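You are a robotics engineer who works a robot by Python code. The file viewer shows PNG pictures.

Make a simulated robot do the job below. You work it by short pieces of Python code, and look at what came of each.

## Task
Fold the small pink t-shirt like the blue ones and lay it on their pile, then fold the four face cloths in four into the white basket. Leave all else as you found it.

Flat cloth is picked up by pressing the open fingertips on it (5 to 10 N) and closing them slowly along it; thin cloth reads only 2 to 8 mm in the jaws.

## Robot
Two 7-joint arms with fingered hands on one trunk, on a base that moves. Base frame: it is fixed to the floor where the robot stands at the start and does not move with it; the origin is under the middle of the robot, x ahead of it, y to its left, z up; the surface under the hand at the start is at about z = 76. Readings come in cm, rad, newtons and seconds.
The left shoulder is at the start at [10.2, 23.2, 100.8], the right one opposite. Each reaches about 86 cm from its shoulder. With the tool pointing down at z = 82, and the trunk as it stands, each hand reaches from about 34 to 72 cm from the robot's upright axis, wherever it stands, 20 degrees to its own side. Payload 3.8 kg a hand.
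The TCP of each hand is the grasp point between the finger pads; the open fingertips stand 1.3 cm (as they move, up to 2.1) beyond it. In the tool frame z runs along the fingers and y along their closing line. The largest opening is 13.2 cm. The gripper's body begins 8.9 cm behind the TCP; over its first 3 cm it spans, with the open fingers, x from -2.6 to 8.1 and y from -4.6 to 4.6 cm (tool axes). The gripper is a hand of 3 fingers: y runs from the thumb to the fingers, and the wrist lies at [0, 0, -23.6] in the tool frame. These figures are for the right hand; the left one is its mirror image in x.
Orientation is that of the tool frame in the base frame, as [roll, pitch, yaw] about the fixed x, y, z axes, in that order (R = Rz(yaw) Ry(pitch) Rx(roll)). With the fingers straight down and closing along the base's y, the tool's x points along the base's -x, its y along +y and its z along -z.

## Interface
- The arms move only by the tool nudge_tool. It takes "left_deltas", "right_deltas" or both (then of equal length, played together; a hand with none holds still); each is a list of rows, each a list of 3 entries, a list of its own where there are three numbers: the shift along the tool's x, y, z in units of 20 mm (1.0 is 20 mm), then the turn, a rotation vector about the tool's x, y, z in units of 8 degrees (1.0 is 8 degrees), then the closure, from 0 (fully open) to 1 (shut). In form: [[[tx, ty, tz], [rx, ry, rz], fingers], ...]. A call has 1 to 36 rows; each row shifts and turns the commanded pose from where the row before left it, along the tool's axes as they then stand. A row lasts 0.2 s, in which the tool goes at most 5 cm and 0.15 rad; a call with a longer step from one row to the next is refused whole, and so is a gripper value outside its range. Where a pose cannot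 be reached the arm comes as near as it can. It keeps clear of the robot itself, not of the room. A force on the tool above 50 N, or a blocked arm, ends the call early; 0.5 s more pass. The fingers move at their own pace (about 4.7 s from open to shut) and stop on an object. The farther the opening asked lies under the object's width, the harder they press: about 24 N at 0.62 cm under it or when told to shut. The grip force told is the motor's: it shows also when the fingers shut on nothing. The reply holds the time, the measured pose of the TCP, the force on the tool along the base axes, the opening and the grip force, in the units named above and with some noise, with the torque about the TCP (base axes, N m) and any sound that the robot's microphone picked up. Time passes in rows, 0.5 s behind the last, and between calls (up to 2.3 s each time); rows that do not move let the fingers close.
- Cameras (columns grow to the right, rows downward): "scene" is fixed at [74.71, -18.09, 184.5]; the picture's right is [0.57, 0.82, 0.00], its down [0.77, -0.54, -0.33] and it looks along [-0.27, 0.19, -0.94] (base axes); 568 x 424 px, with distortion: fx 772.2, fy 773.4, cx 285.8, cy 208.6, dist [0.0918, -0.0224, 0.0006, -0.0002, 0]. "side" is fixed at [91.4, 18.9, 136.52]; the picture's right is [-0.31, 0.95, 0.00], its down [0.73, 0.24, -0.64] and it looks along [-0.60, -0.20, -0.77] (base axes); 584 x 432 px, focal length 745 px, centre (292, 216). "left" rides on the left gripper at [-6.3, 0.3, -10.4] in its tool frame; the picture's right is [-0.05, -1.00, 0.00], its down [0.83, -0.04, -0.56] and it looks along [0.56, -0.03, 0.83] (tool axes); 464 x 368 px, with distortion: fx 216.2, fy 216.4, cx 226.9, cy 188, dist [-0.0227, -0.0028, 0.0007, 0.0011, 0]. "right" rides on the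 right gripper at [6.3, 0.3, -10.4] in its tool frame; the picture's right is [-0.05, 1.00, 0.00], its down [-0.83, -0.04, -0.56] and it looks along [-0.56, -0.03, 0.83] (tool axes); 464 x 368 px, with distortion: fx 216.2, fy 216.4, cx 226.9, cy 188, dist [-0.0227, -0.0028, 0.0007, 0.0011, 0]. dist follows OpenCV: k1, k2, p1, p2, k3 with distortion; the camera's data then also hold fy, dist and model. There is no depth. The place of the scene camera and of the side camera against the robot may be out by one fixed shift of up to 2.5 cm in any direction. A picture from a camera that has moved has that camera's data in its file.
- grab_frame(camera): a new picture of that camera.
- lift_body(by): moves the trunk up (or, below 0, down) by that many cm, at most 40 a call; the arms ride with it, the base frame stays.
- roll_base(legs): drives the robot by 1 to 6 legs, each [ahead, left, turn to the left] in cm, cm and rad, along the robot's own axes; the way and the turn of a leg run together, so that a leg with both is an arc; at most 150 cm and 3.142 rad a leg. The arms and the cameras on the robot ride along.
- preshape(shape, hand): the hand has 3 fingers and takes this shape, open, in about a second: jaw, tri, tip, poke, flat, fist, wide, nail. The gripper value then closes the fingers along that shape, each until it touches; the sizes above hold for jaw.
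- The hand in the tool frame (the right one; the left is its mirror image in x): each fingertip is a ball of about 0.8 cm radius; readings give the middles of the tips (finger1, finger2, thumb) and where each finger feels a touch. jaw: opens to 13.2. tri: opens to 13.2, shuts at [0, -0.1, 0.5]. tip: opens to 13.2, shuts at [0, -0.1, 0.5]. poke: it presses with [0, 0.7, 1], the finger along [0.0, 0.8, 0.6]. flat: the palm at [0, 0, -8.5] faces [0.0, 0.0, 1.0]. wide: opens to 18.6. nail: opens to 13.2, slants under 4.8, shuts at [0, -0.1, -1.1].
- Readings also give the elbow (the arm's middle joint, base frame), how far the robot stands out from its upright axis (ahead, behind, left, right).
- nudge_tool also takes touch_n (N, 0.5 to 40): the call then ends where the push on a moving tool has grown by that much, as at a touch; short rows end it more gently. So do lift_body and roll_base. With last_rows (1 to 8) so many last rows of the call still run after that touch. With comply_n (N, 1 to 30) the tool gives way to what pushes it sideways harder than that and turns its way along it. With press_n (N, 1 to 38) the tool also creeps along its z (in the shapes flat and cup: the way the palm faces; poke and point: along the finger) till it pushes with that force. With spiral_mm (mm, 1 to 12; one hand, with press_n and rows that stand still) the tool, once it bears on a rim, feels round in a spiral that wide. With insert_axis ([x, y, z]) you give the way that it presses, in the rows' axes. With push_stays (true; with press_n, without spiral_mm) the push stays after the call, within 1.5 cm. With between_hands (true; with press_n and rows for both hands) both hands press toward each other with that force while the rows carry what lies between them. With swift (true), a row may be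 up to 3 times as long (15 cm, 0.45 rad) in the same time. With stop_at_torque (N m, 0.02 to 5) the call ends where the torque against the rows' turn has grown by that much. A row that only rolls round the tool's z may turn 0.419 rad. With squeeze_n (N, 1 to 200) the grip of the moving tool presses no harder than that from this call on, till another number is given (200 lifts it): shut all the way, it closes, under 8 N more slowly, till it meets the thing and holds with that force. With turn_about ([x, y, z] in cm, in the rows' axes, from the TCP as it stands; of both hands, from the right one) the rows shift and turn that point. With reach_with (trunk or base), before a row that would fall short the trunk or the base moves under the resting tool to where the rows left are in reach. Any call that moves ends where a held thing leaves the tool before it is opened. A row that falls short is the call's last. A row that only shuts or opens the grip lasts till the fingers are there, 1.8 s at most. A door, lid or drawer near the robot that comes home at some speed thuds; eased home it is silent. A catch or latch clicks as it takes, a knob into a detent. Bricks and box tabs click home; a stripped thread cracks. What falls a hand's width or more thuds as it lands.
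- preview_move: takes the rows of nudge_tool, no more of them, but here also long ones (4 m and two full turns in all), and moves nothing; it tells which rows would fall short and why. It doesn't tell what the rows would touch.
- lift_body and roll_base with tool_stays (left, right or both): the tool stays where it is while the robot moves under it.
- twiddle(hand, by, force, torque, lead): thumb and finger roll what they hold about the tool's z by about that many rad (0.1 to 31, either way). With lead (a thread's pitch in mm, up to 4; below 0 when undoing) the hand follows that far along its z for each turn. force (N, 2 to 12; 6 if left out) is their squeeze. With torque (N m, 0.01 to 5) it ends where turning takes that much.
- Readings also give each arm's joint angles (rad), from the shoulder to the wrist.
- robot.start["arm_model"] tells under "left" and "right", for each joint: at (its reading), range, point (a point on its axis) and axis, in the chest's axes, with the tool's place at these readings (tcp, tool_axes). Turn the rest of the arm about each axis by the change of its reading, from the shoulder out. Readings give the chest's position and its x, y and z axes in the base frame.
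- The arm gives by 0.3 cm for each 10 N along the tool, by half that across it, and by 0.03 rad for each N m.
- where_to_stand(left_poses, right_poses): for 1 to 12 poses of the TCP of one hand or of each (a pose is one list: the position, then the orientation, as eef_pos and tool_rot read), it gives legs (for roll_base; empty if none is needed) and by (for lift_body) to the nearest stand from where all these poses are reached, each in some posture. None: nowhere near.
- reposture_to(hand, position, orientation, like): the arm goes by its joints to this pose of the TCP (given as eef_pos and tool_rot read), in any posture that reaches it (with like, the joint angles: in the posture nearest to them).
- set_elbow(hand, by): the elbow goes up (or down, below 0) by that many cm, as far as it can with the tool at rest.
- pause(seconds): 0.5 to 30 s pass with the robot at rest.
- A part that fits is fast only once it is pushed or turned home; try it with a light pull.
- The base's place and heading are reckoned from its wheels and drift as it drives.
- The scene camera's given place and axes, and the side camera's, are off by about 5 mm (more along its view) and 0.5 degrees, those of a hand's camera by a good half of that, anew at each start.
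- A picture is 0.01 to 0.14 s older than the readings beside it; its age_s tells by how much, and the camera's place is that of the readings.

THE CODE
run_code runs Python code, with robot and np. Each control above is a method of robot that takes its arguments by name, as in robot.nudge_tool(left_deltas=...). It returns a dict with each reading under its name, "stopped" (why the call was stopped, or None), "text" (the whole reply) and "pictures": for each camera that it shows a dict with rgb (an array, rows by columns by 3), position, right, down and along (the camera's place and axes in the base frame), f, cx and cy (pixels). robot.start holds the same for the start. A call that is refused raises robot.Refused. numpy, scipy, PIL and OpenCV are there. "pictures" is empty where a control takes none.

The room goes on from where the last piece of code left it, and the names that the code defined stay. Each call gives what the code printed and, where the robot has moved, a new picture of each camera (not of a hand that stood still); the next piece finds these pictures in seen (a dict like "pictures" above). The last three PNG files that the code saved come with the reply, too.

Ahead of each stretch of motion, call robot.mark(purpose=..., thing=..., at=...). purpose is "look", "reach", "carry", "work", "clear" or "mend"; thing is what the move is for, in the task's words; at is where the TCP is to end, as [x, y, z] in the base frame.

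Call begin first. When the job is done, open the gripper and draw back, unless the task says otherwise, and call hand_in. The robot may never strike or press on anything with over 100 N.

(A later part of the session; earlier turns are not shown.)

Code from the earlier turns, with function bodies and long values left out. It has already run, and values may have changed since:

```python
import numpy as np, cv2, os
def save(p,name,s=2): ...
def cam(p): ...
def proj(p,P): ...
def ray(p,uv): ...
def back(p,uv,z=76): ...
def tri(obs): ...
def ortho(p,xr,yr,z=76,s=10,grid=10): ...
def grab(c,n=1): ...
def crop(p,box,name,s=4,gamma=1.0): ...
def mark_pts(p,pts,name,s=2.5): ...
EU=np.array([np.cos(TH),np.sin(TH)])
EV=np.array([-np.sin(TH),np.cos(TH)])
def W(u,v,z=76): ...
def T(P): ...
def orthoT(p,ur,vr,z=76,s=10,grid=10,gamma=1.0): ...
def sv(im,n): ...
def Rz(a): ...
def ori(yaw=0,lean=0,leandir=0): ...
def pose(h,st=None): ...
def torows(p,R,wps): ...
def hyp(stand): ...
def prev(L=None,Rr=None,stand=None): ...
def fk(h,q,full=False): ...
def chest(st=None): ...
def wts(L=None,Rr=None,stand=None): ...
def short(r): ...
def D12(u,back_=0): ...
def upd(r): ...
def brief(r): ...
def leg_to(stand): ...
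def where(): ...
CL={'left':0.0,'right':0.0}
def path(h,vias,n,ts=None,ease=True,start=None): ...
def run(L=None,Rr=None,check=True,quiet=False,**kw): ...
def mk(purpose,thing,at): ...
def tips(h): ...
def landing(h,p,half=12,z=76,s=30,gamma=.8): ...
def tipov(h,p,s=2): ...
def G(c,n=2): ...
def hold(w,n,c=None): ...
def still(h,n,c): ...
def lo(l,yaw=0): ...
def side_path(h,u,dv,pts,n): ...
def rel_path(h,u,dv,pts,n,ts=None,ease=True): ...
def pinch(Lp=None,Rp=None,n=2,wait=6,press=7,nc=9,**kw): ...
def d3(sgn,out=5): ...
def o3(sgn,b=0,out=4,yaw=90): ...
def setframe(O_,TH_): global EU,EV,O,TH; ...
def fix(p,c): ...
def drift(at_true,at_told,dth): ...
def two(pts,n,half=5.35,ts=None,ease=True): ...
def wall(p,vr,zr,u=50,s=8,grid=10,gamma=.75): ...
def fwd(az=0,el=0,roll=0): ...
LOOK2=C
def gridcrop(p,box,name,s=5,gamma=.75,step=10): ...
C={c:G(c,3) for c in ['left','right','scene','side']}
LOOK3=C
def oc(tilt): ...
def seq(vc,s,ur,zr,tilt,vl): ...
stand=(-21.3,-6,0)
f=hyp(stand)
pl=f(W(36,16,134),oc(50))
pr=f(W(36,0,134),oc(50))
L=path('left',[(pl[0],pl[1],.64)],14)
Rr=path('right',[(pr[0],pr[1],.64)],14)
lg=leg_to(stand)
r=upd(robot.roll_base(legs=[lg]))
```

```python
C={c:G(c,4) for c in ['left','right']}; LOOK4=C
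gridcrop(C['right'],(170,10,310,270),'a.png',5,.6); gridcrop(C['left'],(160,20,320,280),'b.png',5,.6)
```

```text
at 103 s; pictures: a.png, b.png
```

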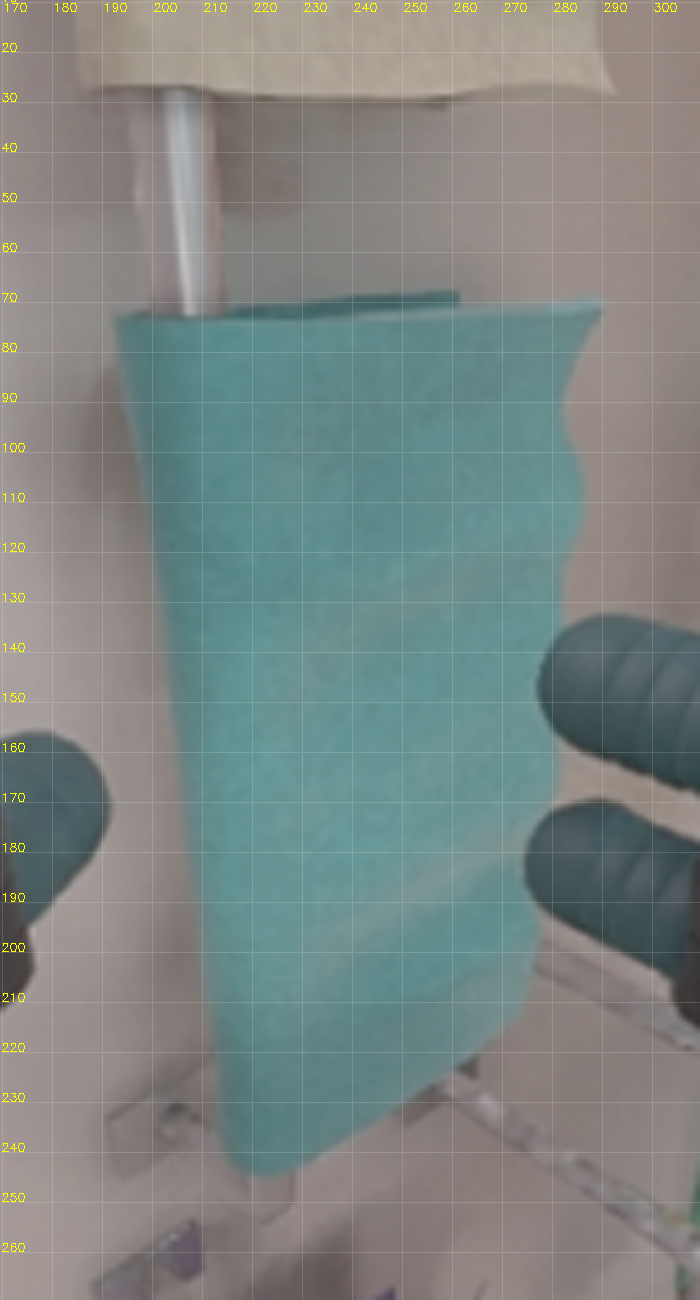

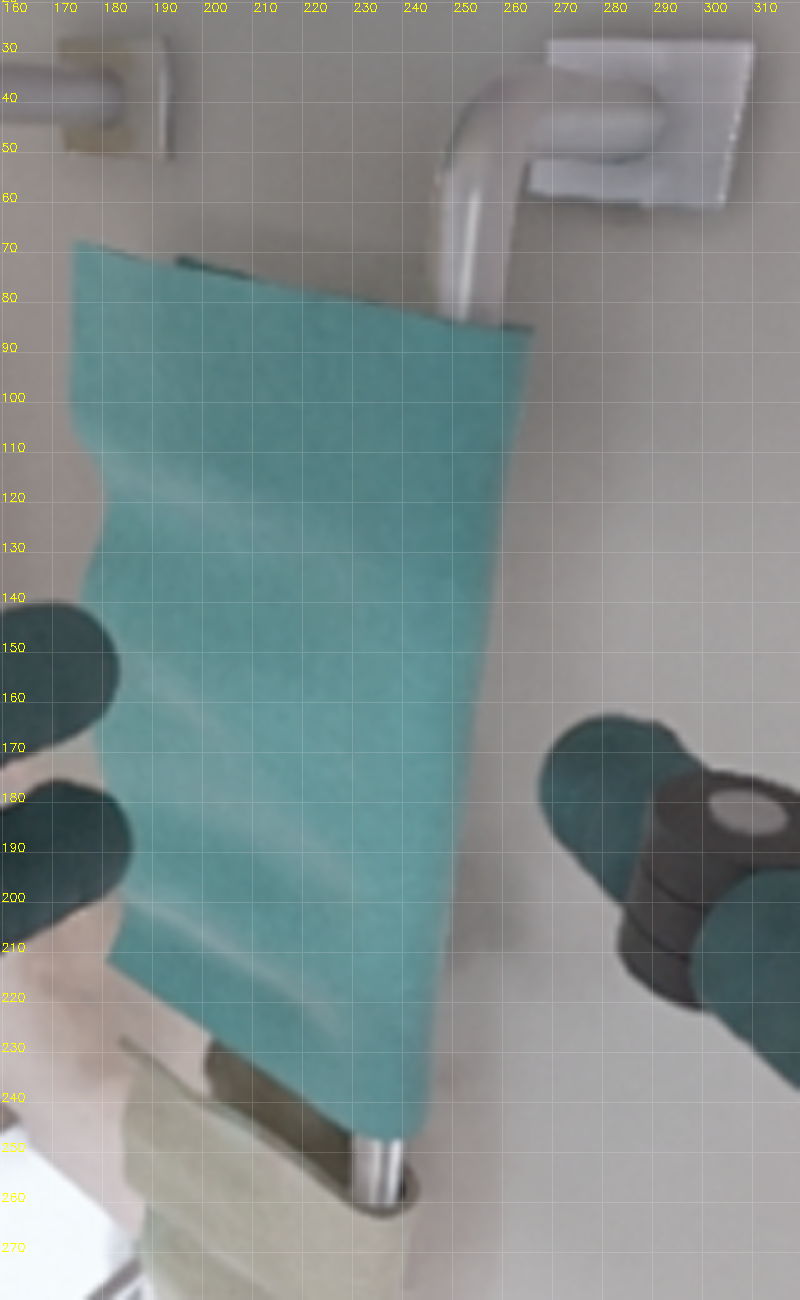

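```python
Rr_,Ll_=LOOK4['right'],LOOK4['left']
pts={'rail tealR':((206.7,72),(235.5,241.5)),'rail beigeL':((203.5,27.5),(235,256.5)),'rail tealL':((222,238.5),(253.5,83.5)),
'teal botR':((290,71),(181,212)),'teal botL':((273,211),(174.5,67.5)),'beige botL':((292.5,28),(183,227.5)),'beige back botL':((259,31),(201,229))}
for k,(a,b) in pts.items():
    X,e=tri([(Rr_,a),(Ll_,b)]); print(k,T(X),e)
def atv(p,uv,v):
    c,d=ray(p,uv); cT=T(c); dT=np.array([d[:2]@EU,d[:2]@EV,d[2]]); return cT+dT*(v-cT[1])/dT[1]
def atu(p,uv,u):
    c,d=ray(p,uv); cT=T(c); dT=np.array([d[:2]@EU,d[:2]@EV,d[2]]); return cT+dT*(u-cT[0])/dT[0]
print('R rail',atu(Rr_,(205,50),46.2),'L rail',atu(Ll_,(253.5,72),46.2))
print('teal back R',atu(Rr_,(261,69),47.2),'teal back L',atu(Ll_,(195,71),47.2))
print(T(Rr_['position']),T(Ll_['position']))
```

```text
rail tealR [ 47.43  -3.71 127.48] [0.04, 0.04]
rail beigeL [ 47.46  -7.33 127.52] [0.08, 0.08]
rail tealL [ 47.06  19.2  127.86] [0.05, 0.05]
teal botR [ 45.58  -2.8  116.55] [0.01, 0.01]
teal botL [ 46.38  19.66 116.65] [0.05, 0.05]
beige botL [ 46.03  -7.15 116.15] [0.01, 0.01]
beige back botL [ 48.12  -7.03 119.15] [0.2, 0.2]
R rail [ 46.2   -5.59 128.34] L rail [ 46.2   20.29 128.36]
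teal back R [ 47.2   -3.27 119.95] teal back L [ 47.2   19.5  119.48]
[ 27.57  -5.83 141.2 ] [ 27.55  22.29 140.68]
at 103 s; pictures: none, as the robot has not moved
```

```python
def zt(tilt): return oc(tilt)[:,2]
def onrail(u,v,z,tilt,back=0): return W(u,v,z)-zt(tilt)*(0.3+back)
TL=47
tl=(47.15,15.8,127.8); tr=(47.4,0.3,127.6)
mk('reach','teal face cloth',onrail(*tr,TL))
L=path('left',[(onrail(*tl,TL,5),oc(TL),.67),(onrail(*tl,TL),oc(TL),.7)],13)
Rr=path('right',[(onrail(*tr,TL,5),oc(TL),.67),(onrail(*tr,TL),oc(TL),.7)],13)
r=run(L,Rr)
C={c:G(c,2) for c in ['left','right']}
def railov(p,line,s=3,box=(130,0,340,300)):
    im=cv2.resize(((p['rgb']/255.)**.65*255).astype(np.uint8),None,fx=s,fy=s,interpolation=cv2.INTER_CUBIC)
    for t in np.linspace(-.6,1.6,45):
        q=proj(p,W(*(np.array(line[0])*(1-t)+np.array(line[1])*t)))
        cv2.circle(im,(int((q[0]+.5)*s),int((q[1]+.5)*s)),2,(255,255,0),-1)
    return im[box[1]*s:box[3]*s,box[0]*s:box[2]*s]
sv(np.hstack([railov(C['left'],(tl,tr)),railov(C['right'],(tl,tr))]),'a.png')
```

```text
stopped: None t=105.6
l T[ 46.95  15.8  128.01] F[0.4, -0.1, -0.1] open 3.87 grip 0.2
r T[ 47.18   0.37 127.83] F[-2.4, 1.3, 2.3] open 3.96 grip 0.1
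at 106 s; pictures: scene, right, left, side, a.png
```

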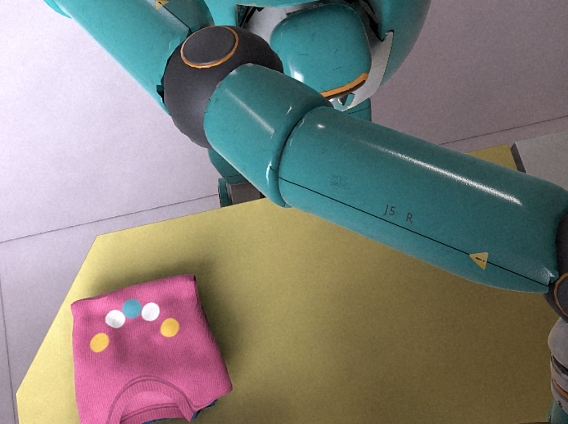

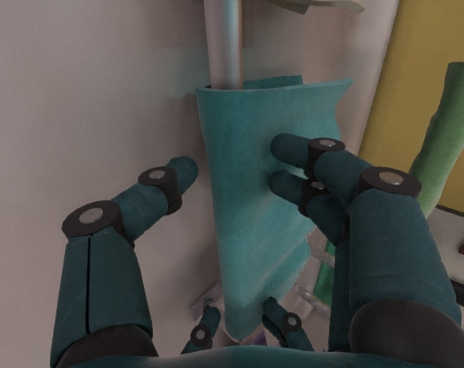

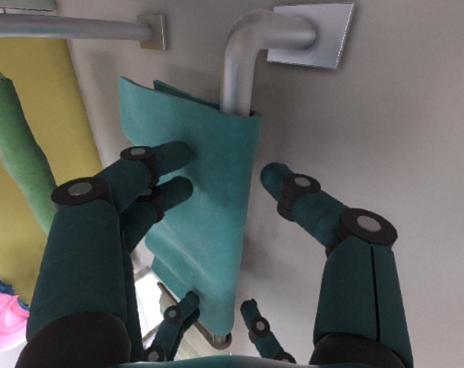

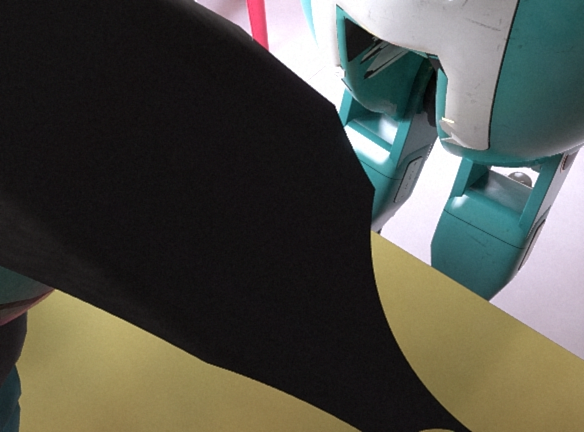

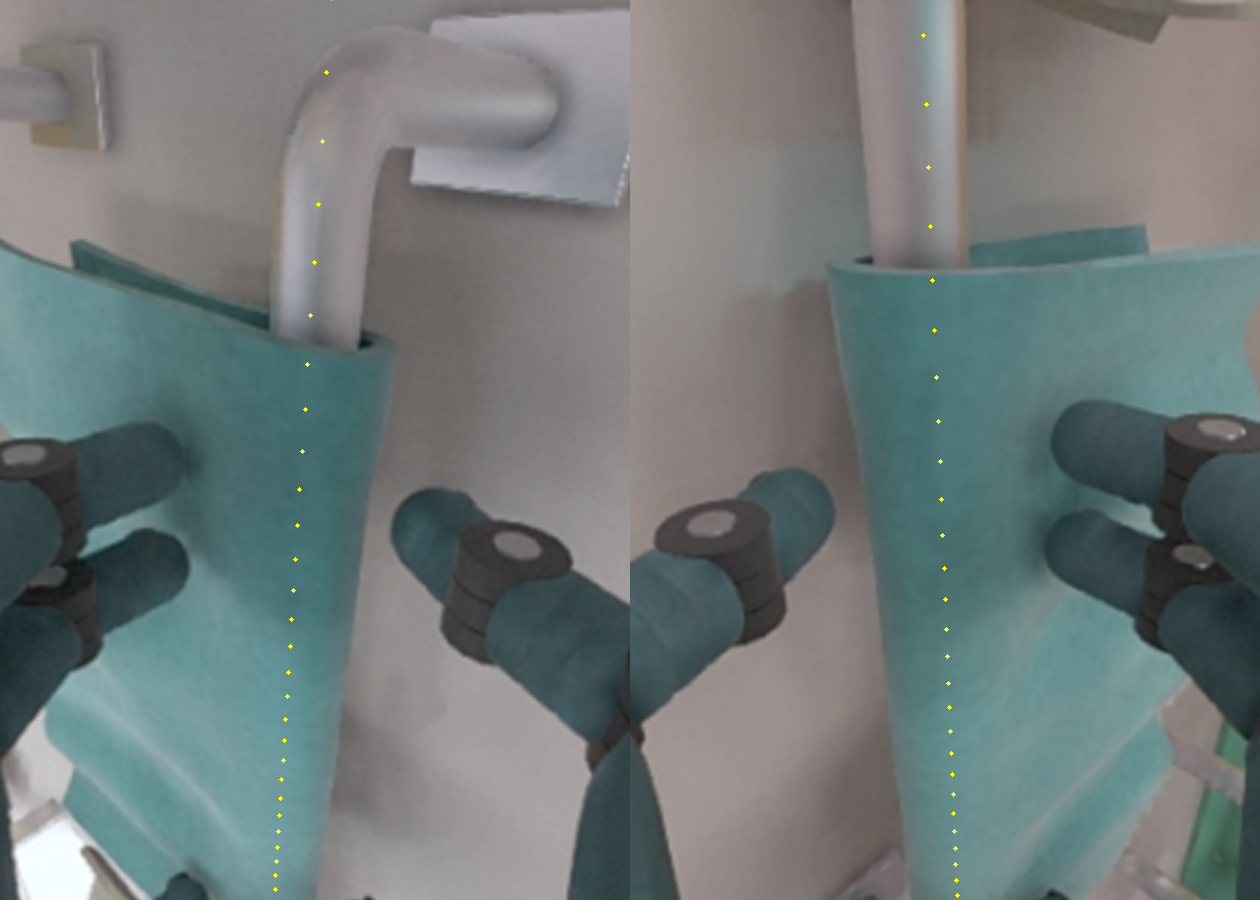

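```python
def toolmove(h,d,n,c=None,start=None,c0=None):
    p,R=start or pose(h); c0=CL[h] if c0 is None else c0; c=c0 if c is None else c
    return [(p+R@np.array(d,float)*(i+1)/n,R,c0+(c-c0)*(i+1)/n) for i in range(n)]
L=hold(hold(toolmove('left',(0,-.2,0.1),3,.8),4,1),2); Rr=hold(hold(toolmove('right',(0,-.2,0.1),3,.8),4,1),2)
r=run(L,Rr,squeeze_n=8); print(r['text'][:900])
```

```text
stopped: None t=108.4
l T[ 47.11  15.78 128.13] F[0.2, -0.6, 3.0] open 1.94 grip 8.4
r T[ 47.35   0.38 127.94] F[-3.0, 2.1, 4.7] open 1.98 grip 7.8
t: 108.4
left_eef_pos: [96.68, 11.44, 128.13]
left_tool_rot: [-2.318, -0.002, -1.943]
left_wrist_force: [0.2, -0.6, 3.0]
left_mean force: [0.54, -0.47, 1.92]
left_ft_torque: [0.01, -0.01, 0.01]
left_opening: 1.94
left_grip_force: 8.4
left_shape: jaw
left_fingertips: [[-1.22, 1.69, 0.39], [1.21, 1.53, 0.37], [-0.05, -1.51, 0.24]]
left_joint angles: [1.878, 0.972, -1.096, 1.223, -1.892, 1.351, 0.681]
left_elbow: [66.01, 40.61, 131.5]
right_eef_pos: [91.38, -3.02, 127.94]
right_tool_rot: [-2.316, -0.003, -1.939]
right_wrist_force: [-3.0, 2.1, 4.7]
right_mean force: [-2.83, 1.85, 3.85]
right_ft_torque: [-0.13, -0.07, -0.06]
right_opening: 1.98
right_grip_force: 7.8
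right_shape: jaw
right_fingertips: [[1.3, 1.71, 0.4], [-1.19, 1.67, 0.44], [0.04, -1.73, 0.41]]
right_joint angles: [2.161, 0.154, -1.171, 0.412, 1.164, -1.314, -2.402]
right_elbow: [48.59, -4.9, 133.1]
left joints allow a turn ab
at 108 s; pictures: scene, right, left, side
```

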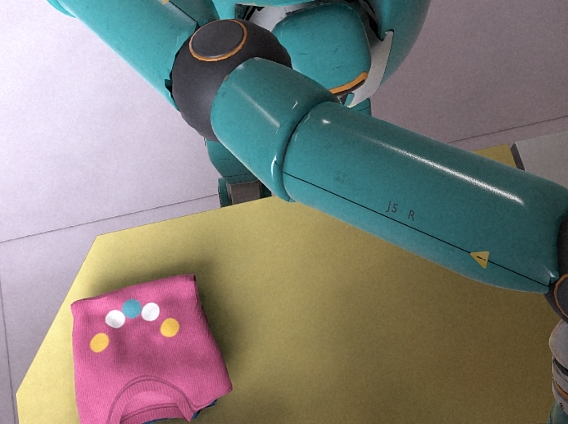

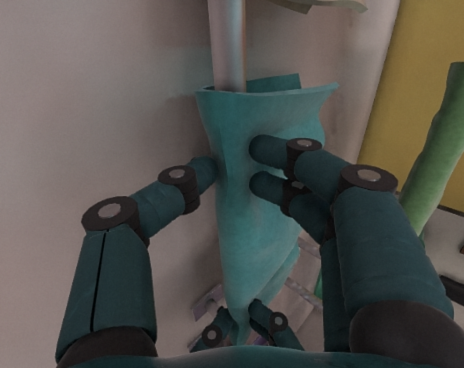

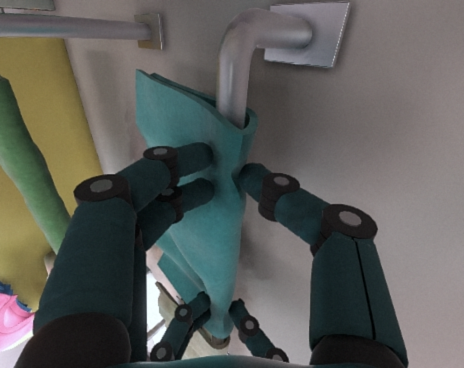

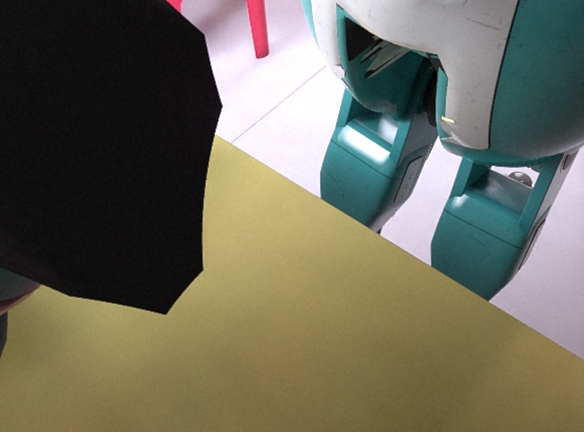

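```python
mk('carry','teal face cloth',onrail(*tr,TL,2.6))
r=run(toolmove('left',(0,0,-2.6),17),toolmove('right',(0,0,-2.6),17),squeeze_n=8); print(r['text'][:300])
```

```text
stopped: None t=112.4
l T[ 45.34  15.81 129.82] F[-0.1, -0.3, -0.2] open 0.79 grip 8.2
r T[ 45.63   0.26 129.68] F[-2.2, 1.3, 2.2] open 0.86 grip 8.3
t: 112.4
left_eef_pos: [95.04, 12.11, 129.82]
left_tool_rot: [-2.319, -0.002, -1.943]
left_wrist_force: [-0.1, -0.3, -0.2]
left_ft_torque: [0.03, -0.01, 0.02]
left_opening: 0.79
left_grip_force: 8.2
left_shape: jaw
left_fingertips: [[-1.19, 1.07, 0.43], [1.19, 1.1, 0.38], [0.09, -0.77, 0.2]]
left_jo
at 112 s; pictures: scene, right, left, side
```

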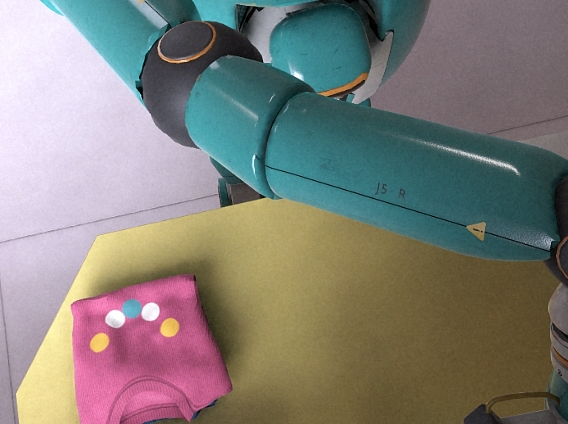

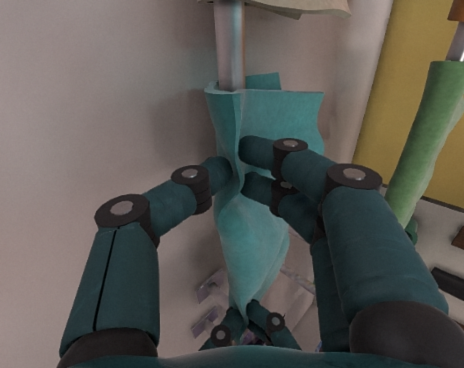

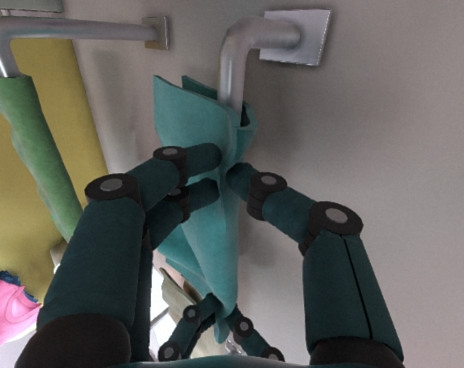

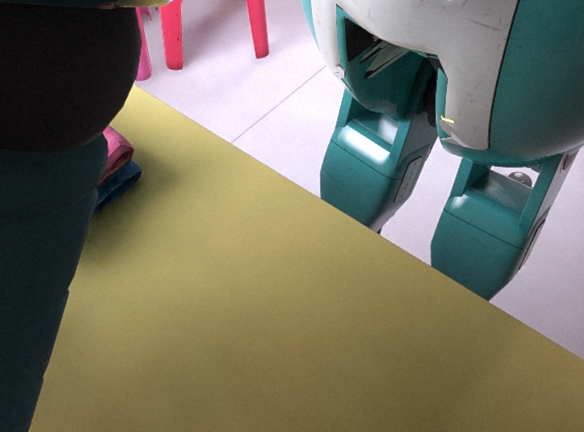

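```python
def both(pts,n,vc_half,ts=None,ease=True):
    out=[]
    for h,s in(('left',1),('right',-1)):
        out.append(path(h,[(W(u,v+s*vc_half,z),oc(b),c) for u,v,z,b,c in pts],n,ts=ts,ease=ease))
    return out
mk('carry','teal face cloth',W(29,-5,112))
L,Rr=both([(41.5,8,134.5,50,1),(34,7,135.5,52,1),(29.5,5,128,48,1),(29,2,112,38,1)],26,7.85)
r=run(L,Rr,squeeze_n=20)
for ps in [[(W(42,-38,97),lo(-20)),(W(42,-30,88),lo(-28)),(W(42,-38,80),lo(-25))]]:
    print(wts(None,ps)['text'])
    for p_,R_ in ps: print(prev(None,[(W(25,-30,110),ori(40,10,180),1),(p_,R_,1)])['text'][:330])
```

```text
stopped: None t=118.3
l T[ 28.95   9.75 112.01] F[0.1, 0.1, 0.0] open 0.68 grip 19.8
r T[ 28.89  -5.73 111.97] F[-1.8, 1.2, 1.8] open 0.59 grip 20.0
legs: [[7.5, -7.5, 0.0]]
by: -10.0
right hand would fall short: row 2 (row 2: the arm is stretched; short by 0.8 cm and 0.035 rad; the last pose is in reach with the trunk moved by -5.0 cm; with reach_with the robot looks for a place from which the rows are in reach)
right fingertips at the last pose, as now bent (base frame): [[71.8, -35.6, 97.0], [74.0, -36.5, 
right hand would fall short: row 2 (row 2: the arm is stretched; short by 0.8 cm and 0.017 rad; the last pose is in reach with the trunk moved by -10.0 cm; with reach_with the robot looks for a place from which the rows are in reach)
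right fingertips at the last pose, as now bent (base frame): [[74.7, -28.2, 88.2], [76.9, -29.0,
right hand would fall short: row 2 (row 2: the arm is stretched; short by 4.5 cm and 0.105 rad; the last pose is in reach with the trunk moved by -15.0 cm; with reach_with the robot looks for a place from which the rows are in reach)
right fingertips at the last pose, as now bent (base frame): [[71.8, -35.7, 80.1], [74.0, -36.5,
at 119 s; pictures: scene, right, left, side
```

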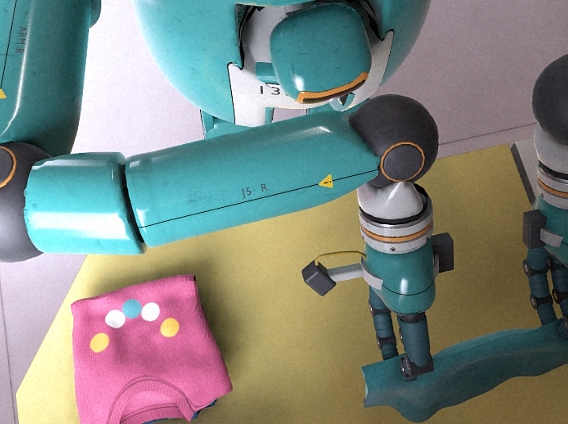

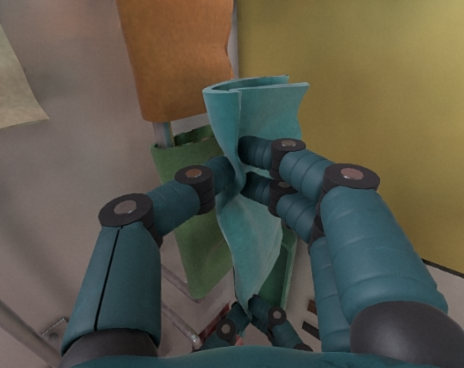

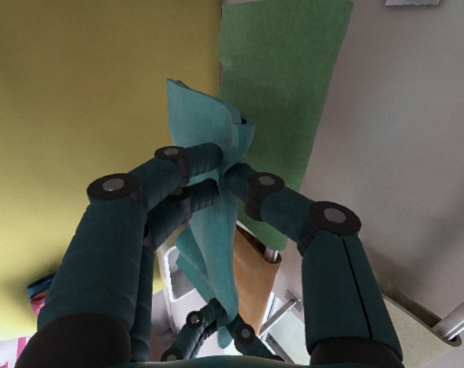

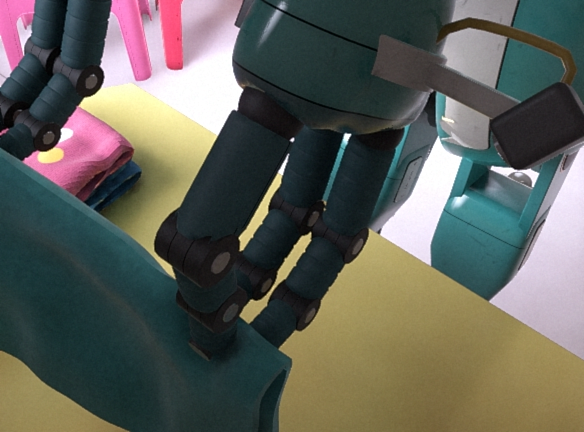

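```python
mk('carry','teal face cloth',W(21,-5.8,78.8))
r=upd(robot.lift_body(by=-16)); brief(r); print(r['chest position'],r['chest axes'],where())
L,Rr=both([(31.5,2,88,32,1),(29.5,2,85.5,32,1),(25,2,81.8,32,1),(20.5,2,78.9,32,1)],18,7.85)
print(short(prev(L,Rr)))
```

```text
stopped: None t=121.3
l T[28.92  9.78 96.19] F[0.3, -0.2, 0.0] open 0.68 grip 20.4
r T[28.87 -5.73 96.12] F[-2.1, 1.1, 1.9] open 0.56 grip 20.2
[29.85, 13.94, 102.17] [[0.7975, -0.3099, -0.5176], [0.3621, 0.9321, 0.0], [0.4825, -0.1874, 0.8556]] (np.float64(-21.0), np.float64(-6.0), np.float64(-0.2))
[('l', 'row 14, 15, 16, 17, 18 (row 14: joint 4, 6 at its end (1 is at the shoulder); short by 0.5 cm and 0.0 rad; ano'), ('r', 'None')]
at 121 s; pictures: scene, right, left, side
```

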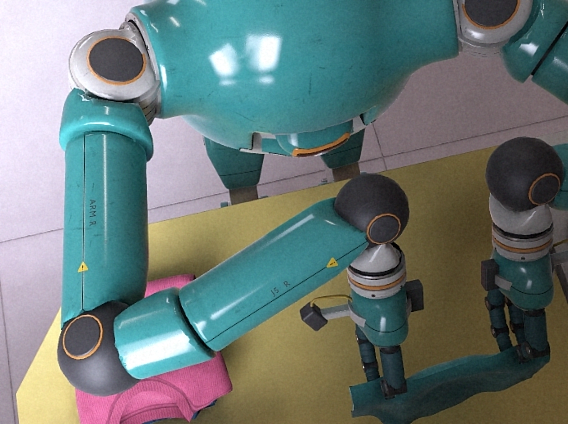

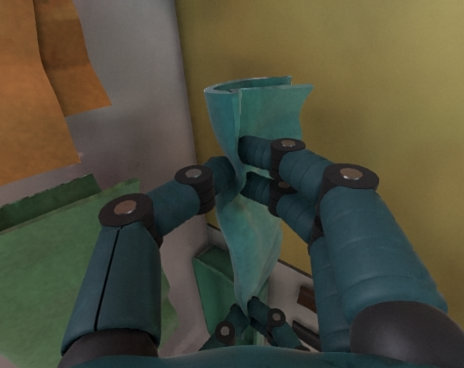

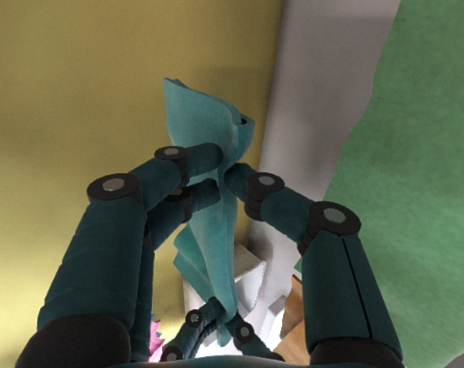

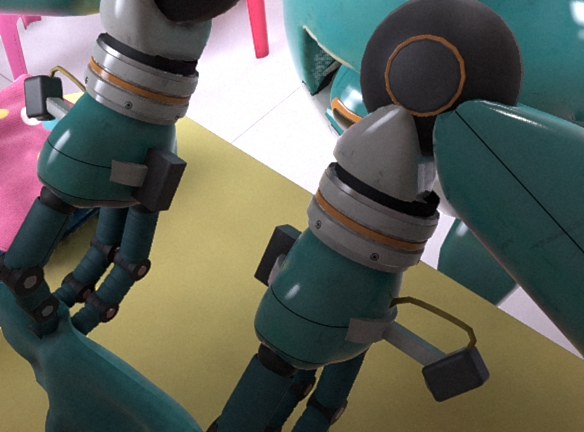

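```python
LAYV=-4
def laypts(v=LAYV): return [(32.5,v,88,32,1),(30.7,v,85.5,31,1),(26.3,v,81.8,30,1),(22,v,78.8,29,1)]
relpts=lambda v=LAYV:[(21.8,v,78.9,29,.83),(19.4,v,79.9,22,.8),(19,v,84,10,.72)]
L,Rr=both(laypts()+relpts(),30,7.85); print(short(prev(L,Rr)))
L,Rr=both(laypts(),20,7.85)
mk('carry','teal face cloth',W(22,LAYV-7.85,78.8))
r=run(L,Rr)
```

```text
[('l', 'None'), ('r', 'None')]
stopped: None t=127.0
l T[21.96  3.91 78.58] F[0.2, -0.1, 0.1] open 0.68 grip 20.2
r T[ 22.04 -11.83  78.55] F[-1.2, 0.7, 1.5] open 0.55 grip 20.0
at 127 s; pictures: scene, right, left, side
```

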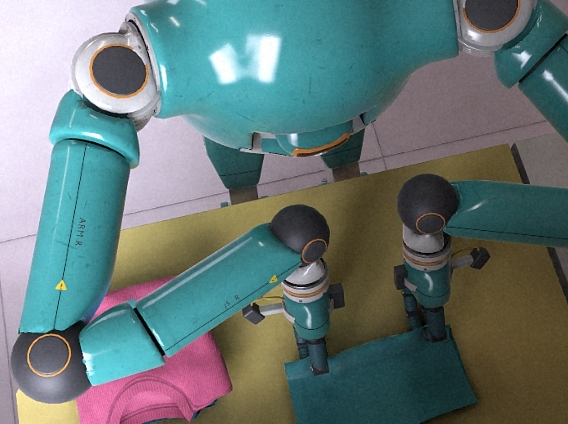

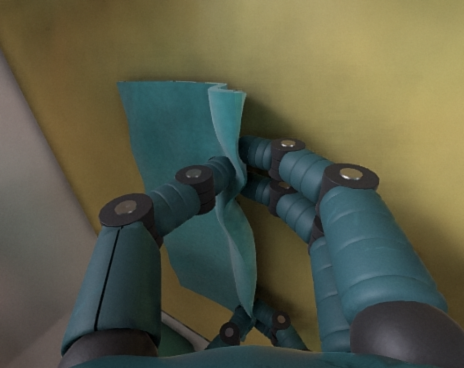

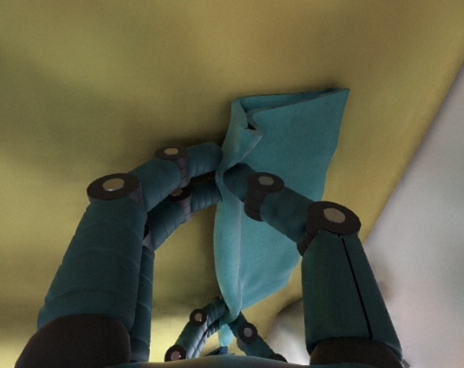

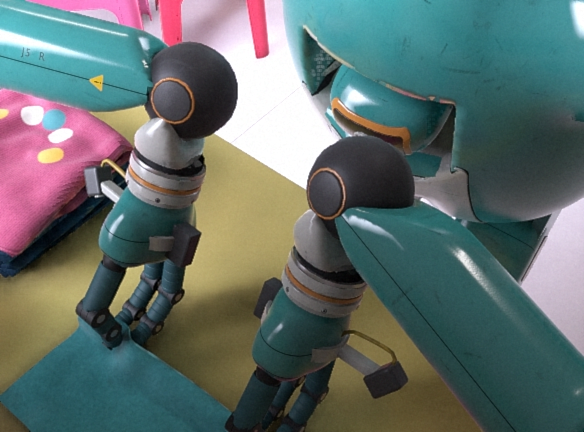

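```python
def release_and_hover(name,v=LAYV,half=7.85):
    mk('clear',name,W(19,v-half,83))
    L,Rr=both([(21.8,v,78.9,29,.83),(19.4,v,79.9,22,.8),(19.2,v,83,12,.74)],10,half,ts=[.48,.8,1],ease=False)
    run(L,Rr,quiet=True)
    mk('reach',name,W(25.5,v,84))
    L=path('left',[(W(21,v+half+5,88),oc(12),.68),(W(22,17,93),oc(18),.66)],15)
    Rr=path('right',[(W(22,v-4.5,85.5),ori(50,5,180),.68),(W(25.5,v,84),ori(0),.66)],15)
    return run(L,Rr)
r=release_and_hover('teal face cloth')
C={c:G(c,3) for c in ['left','right','scene','side']}
sv(np.hstack([landing('right',C['right'],half=16,s=22,z=76.6,gamma=.6),landing('right',C['scene'],half=16,s=22,z=76.6,gamma=.6)]),'a.png')
print(r['right_ft_torque'],r['right_joint angles'])
```

```text
stopped: None t=132.9
l T[21.99 16.94 93.02] F[0.1, 0.0, 0.0] open 4.3 grip 0.1
r T[25.53 -4.01 83.98] F[-0.2, -0.2, 0.0] open 4.39 grip 0.0
[0.02, -0.05, 0.0] [2.049, 0.656, -1.173, 1.71, 1.602, -1.7, -0.065]
at 133 s; pictures: scene, right, left, side, a.png
```

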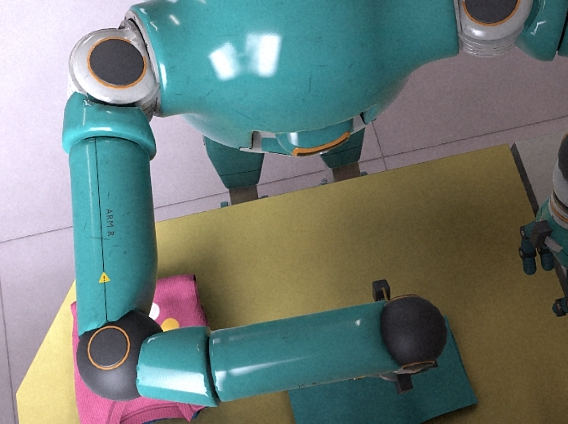

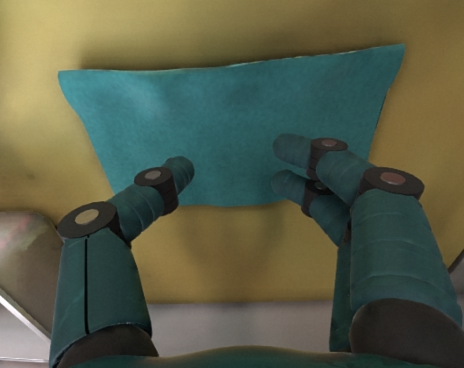

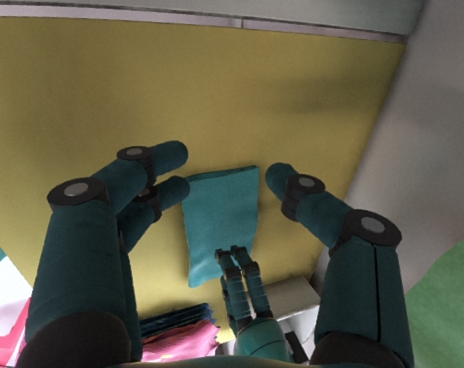

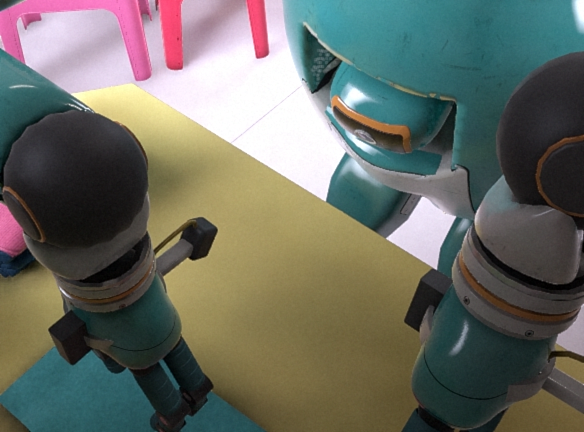

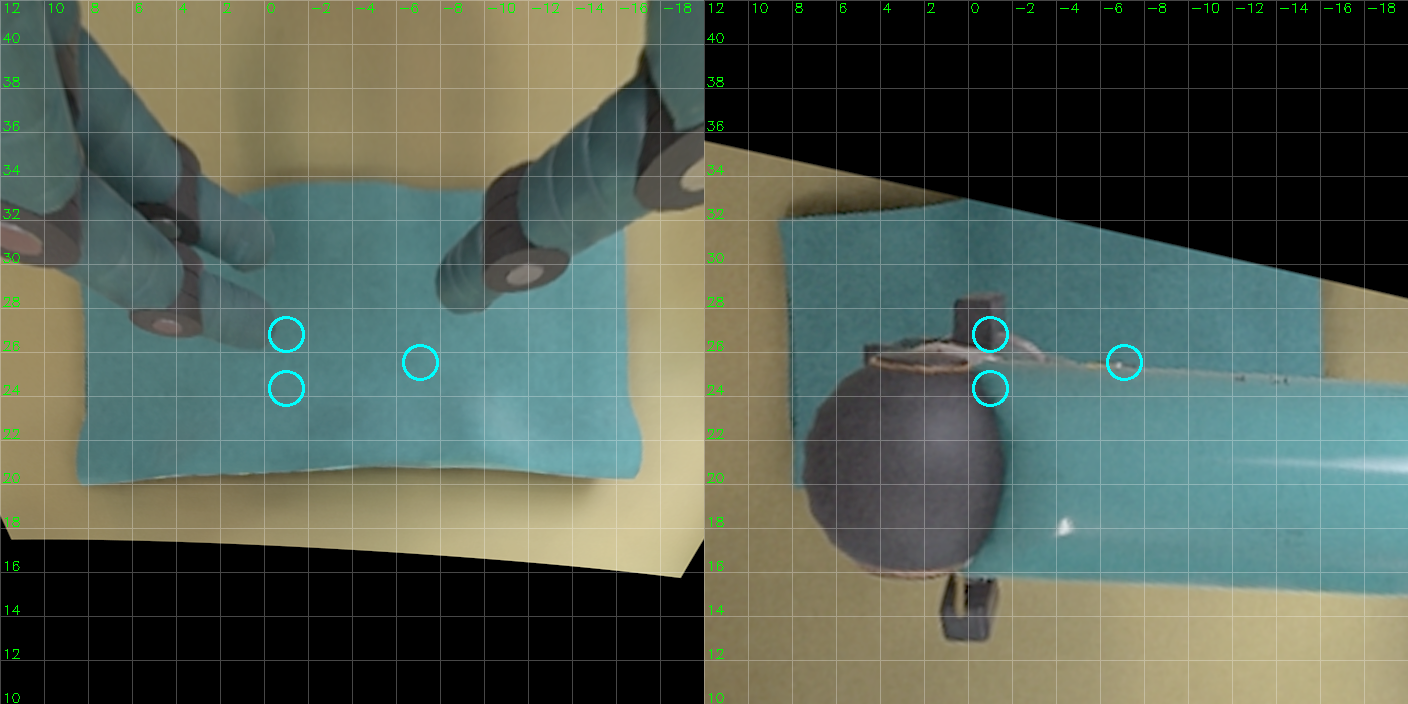

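```python
mk('reach','teal face cloth',W(26.6,-4.1,77.6))
r=pinch(None,(W(26.6,-4.1,78.9),ori(0)),n=5,wait=7,press=8,nc=10)
```

```text
stopped: None t=139.7
l T[21.95 16.94 93.04] F[-0.1, -0.3, 0.1] open 4.3 grip 0.0
r T[26.55 -4.04 77.63] F[0.1, 0.6, 8.2] open 1.4 grip 20.2
at 140 s; pictures: scene, right, side
```

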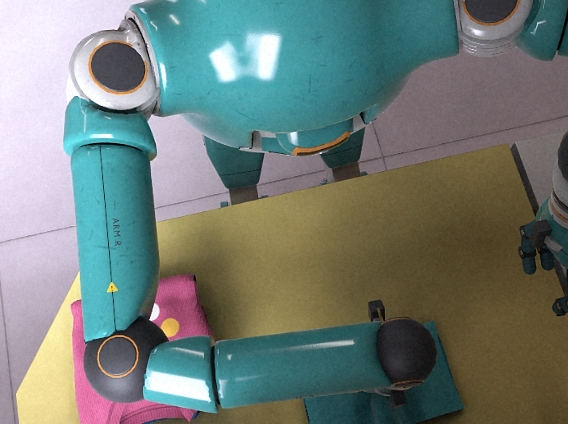

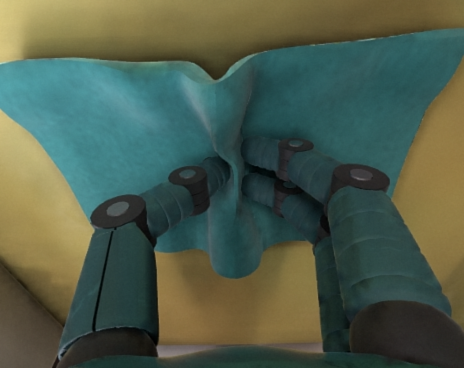

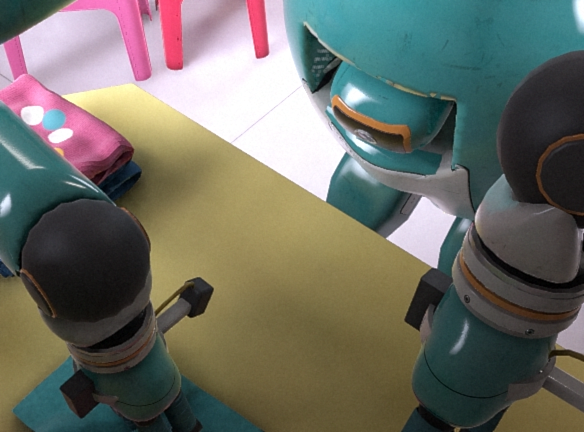

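```python
mk('carry','teal face cloth',W(27,-40,98.5))
Rr=path('right',[(W(26.4,-4.3,86),ori(0),1),(W(26,-9,95),ori(0),1),(W(25.5,-24,98.5),lo(-5),1),(W(27,-40,98.5),lo(-12),1)],26)
r=run(None,Rr)
C={c:G(c,3) for c in ['left','right']}; BK1=C
gridcrop(C['right'],(60,0,420,368),'a.png',3,.7,20); gridcrop(C['left'],(130,230,400,368),'b.png',4,.7,20)
```

```text
stopped: None t=145.3
l T[22.01 16.93 93.05] F[0.0, -0.4, -0.1] open 4.3 grip 0.1
r T[ 27.14 -40.04  98.31] F[0.1, -0.5, -0.3] open 1.2 grip 20.1
at 146 s; pictures: scene, right, side, a.png, b.png
```

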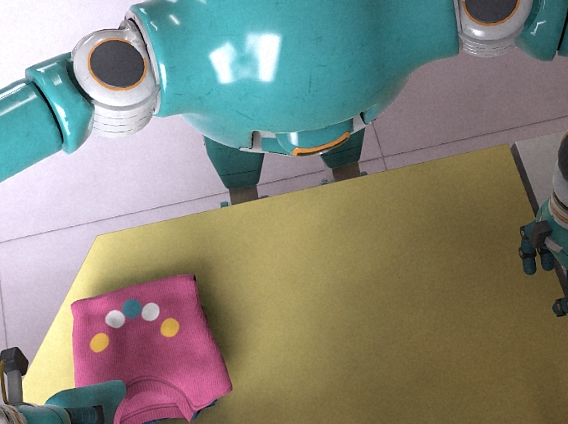

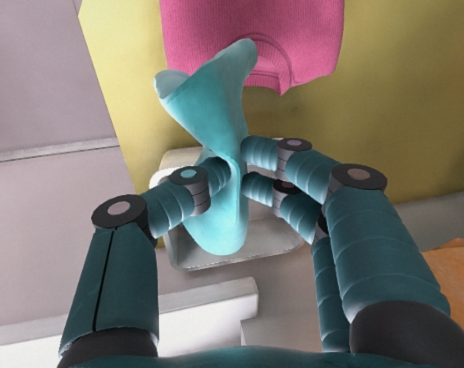

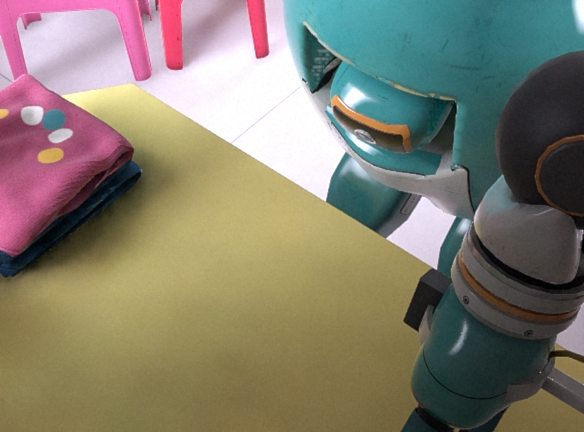

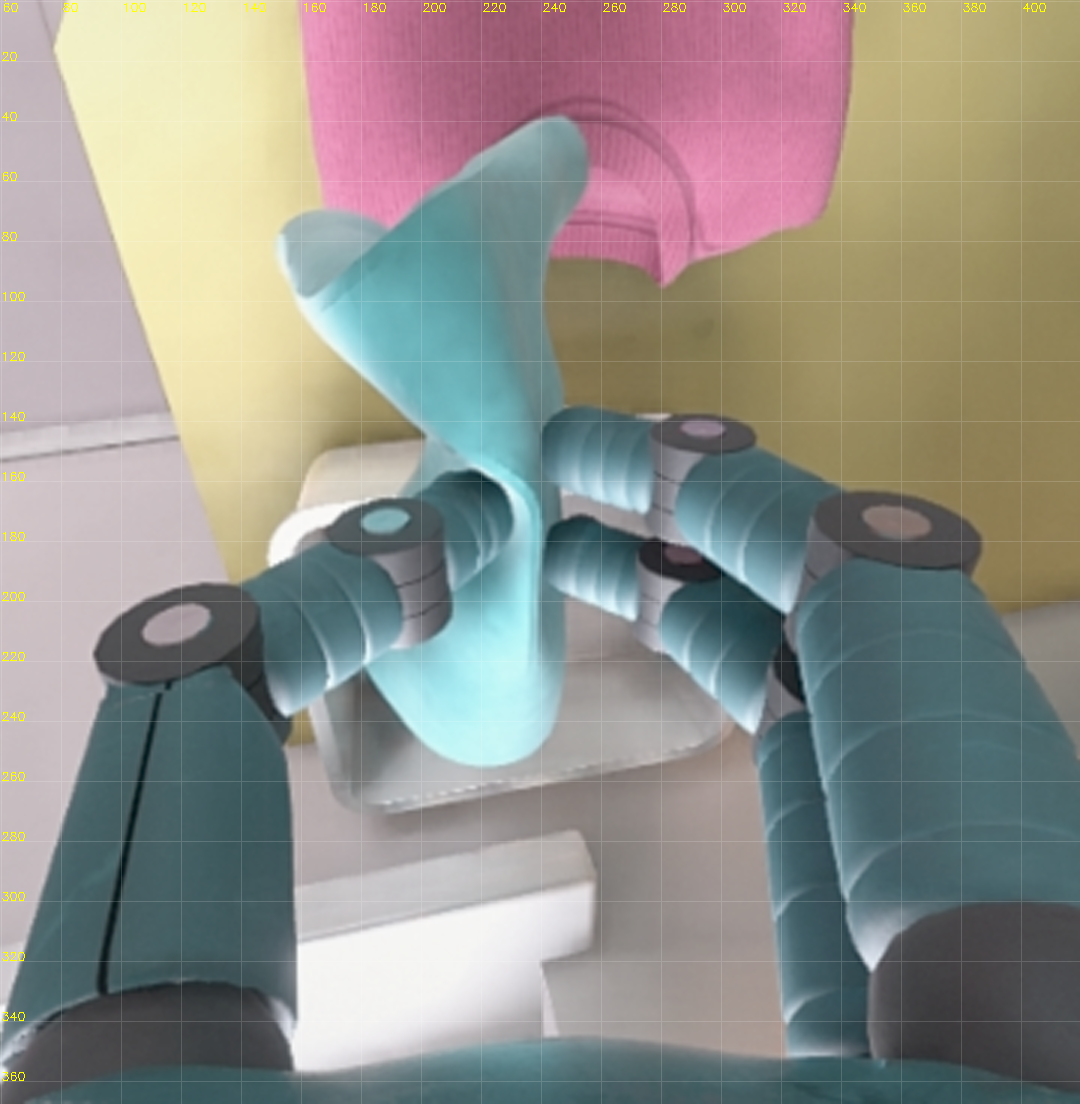

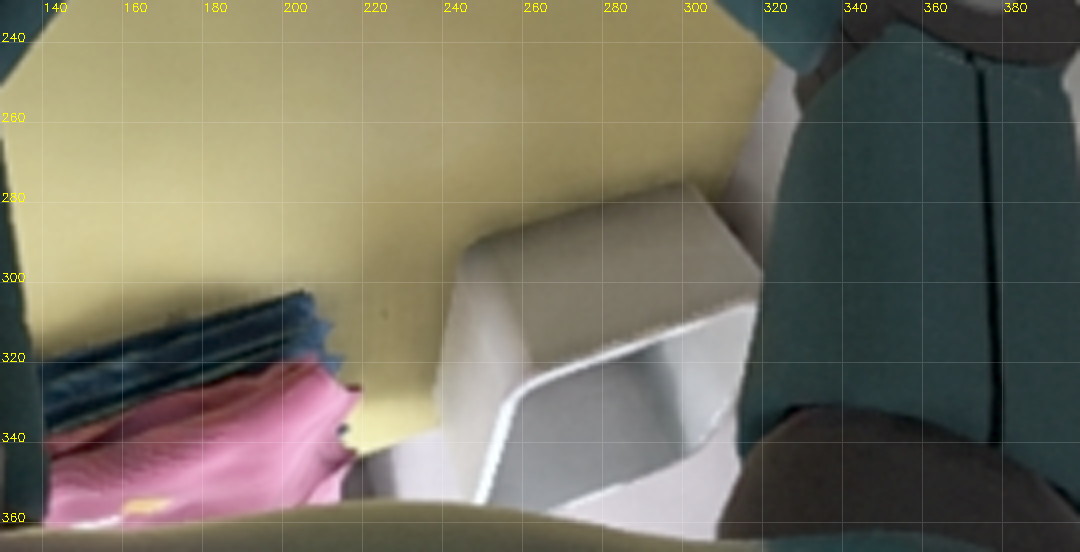

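```python
def drawbox(p,rects,s=3,gamma=.7):
    im=cv2.resize(((p['rgb']/255.)**gamma*255).astype(np.uint8),None,fx=s,fy=s,interpolation=cv2.INTER_CUBIC)
    for (u0,u1,v0,v1,z),col in rects:
        cs=[(u0,v0),(u1,v0),(u1,v1),(u0,v1),(u0,v0)]
        for a,b in zip(cs[:-1],cs[1:]):
            for t in np.linspace(0,1,25):
                q=proj(p,W(a[0]+(b[0]-a[0])*t,a[1]+(b[1]-a[1])*t,z))
                if q[0]>-900: cv2.circle(im,(int((q[0]+.5)*s),int((q[1]+.5)*s)),2,col,-1)
    return im
rects=[((34,52,-48,-25.5,83.7),(255,0,0)),((34.5,51.5,-47,-26.5,76),(0,0,255))]
sv(np.hstack([drawbox(BK1['right'],rects)[360:1020,360:1080],drawbox(BK1['left'],rects)[440:1100,540:1100]]),'a.png')
sv(np.hstack([drawbox(LOOK2['right'],rects)[0:500,1000:1392],drawbox(LOOK3['left'],rects)[604:1104,0:400]]),'b.png')
# sill corner, rail end
print('sill',atu(BK1['right'],(257,293),50),atu(BK1['right'],(257,315),53.5),atu(BK1['right'],(252,277),50))
print('rail end',atu(LOOK2['left'],(201,330.5),38.3),'mount',atu(LOOK2['right'],(246,10),52.5))
print('wall foot',T(back(BK1['right'],(400,203))),T(back(BK1['right'],(157,247))),'table right edge',T(back(BK1['right'],(120,145))))
```

```text
sill [ 50.   -36.21  92.5 ] [ 53.5  -36.51  93.71] [ 50.   -36.14  89.93]
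rail end [ 38.3  -32.11 108.84] mount [ 52.5  -33.01 109.74]
wall foot [54.95  5.87 76.  ] [ 54.47 -51.89  76.  ] table right edge [ 32.44 -52.34  76.  ]
at 146 s; pictures: a.png, b.png
```

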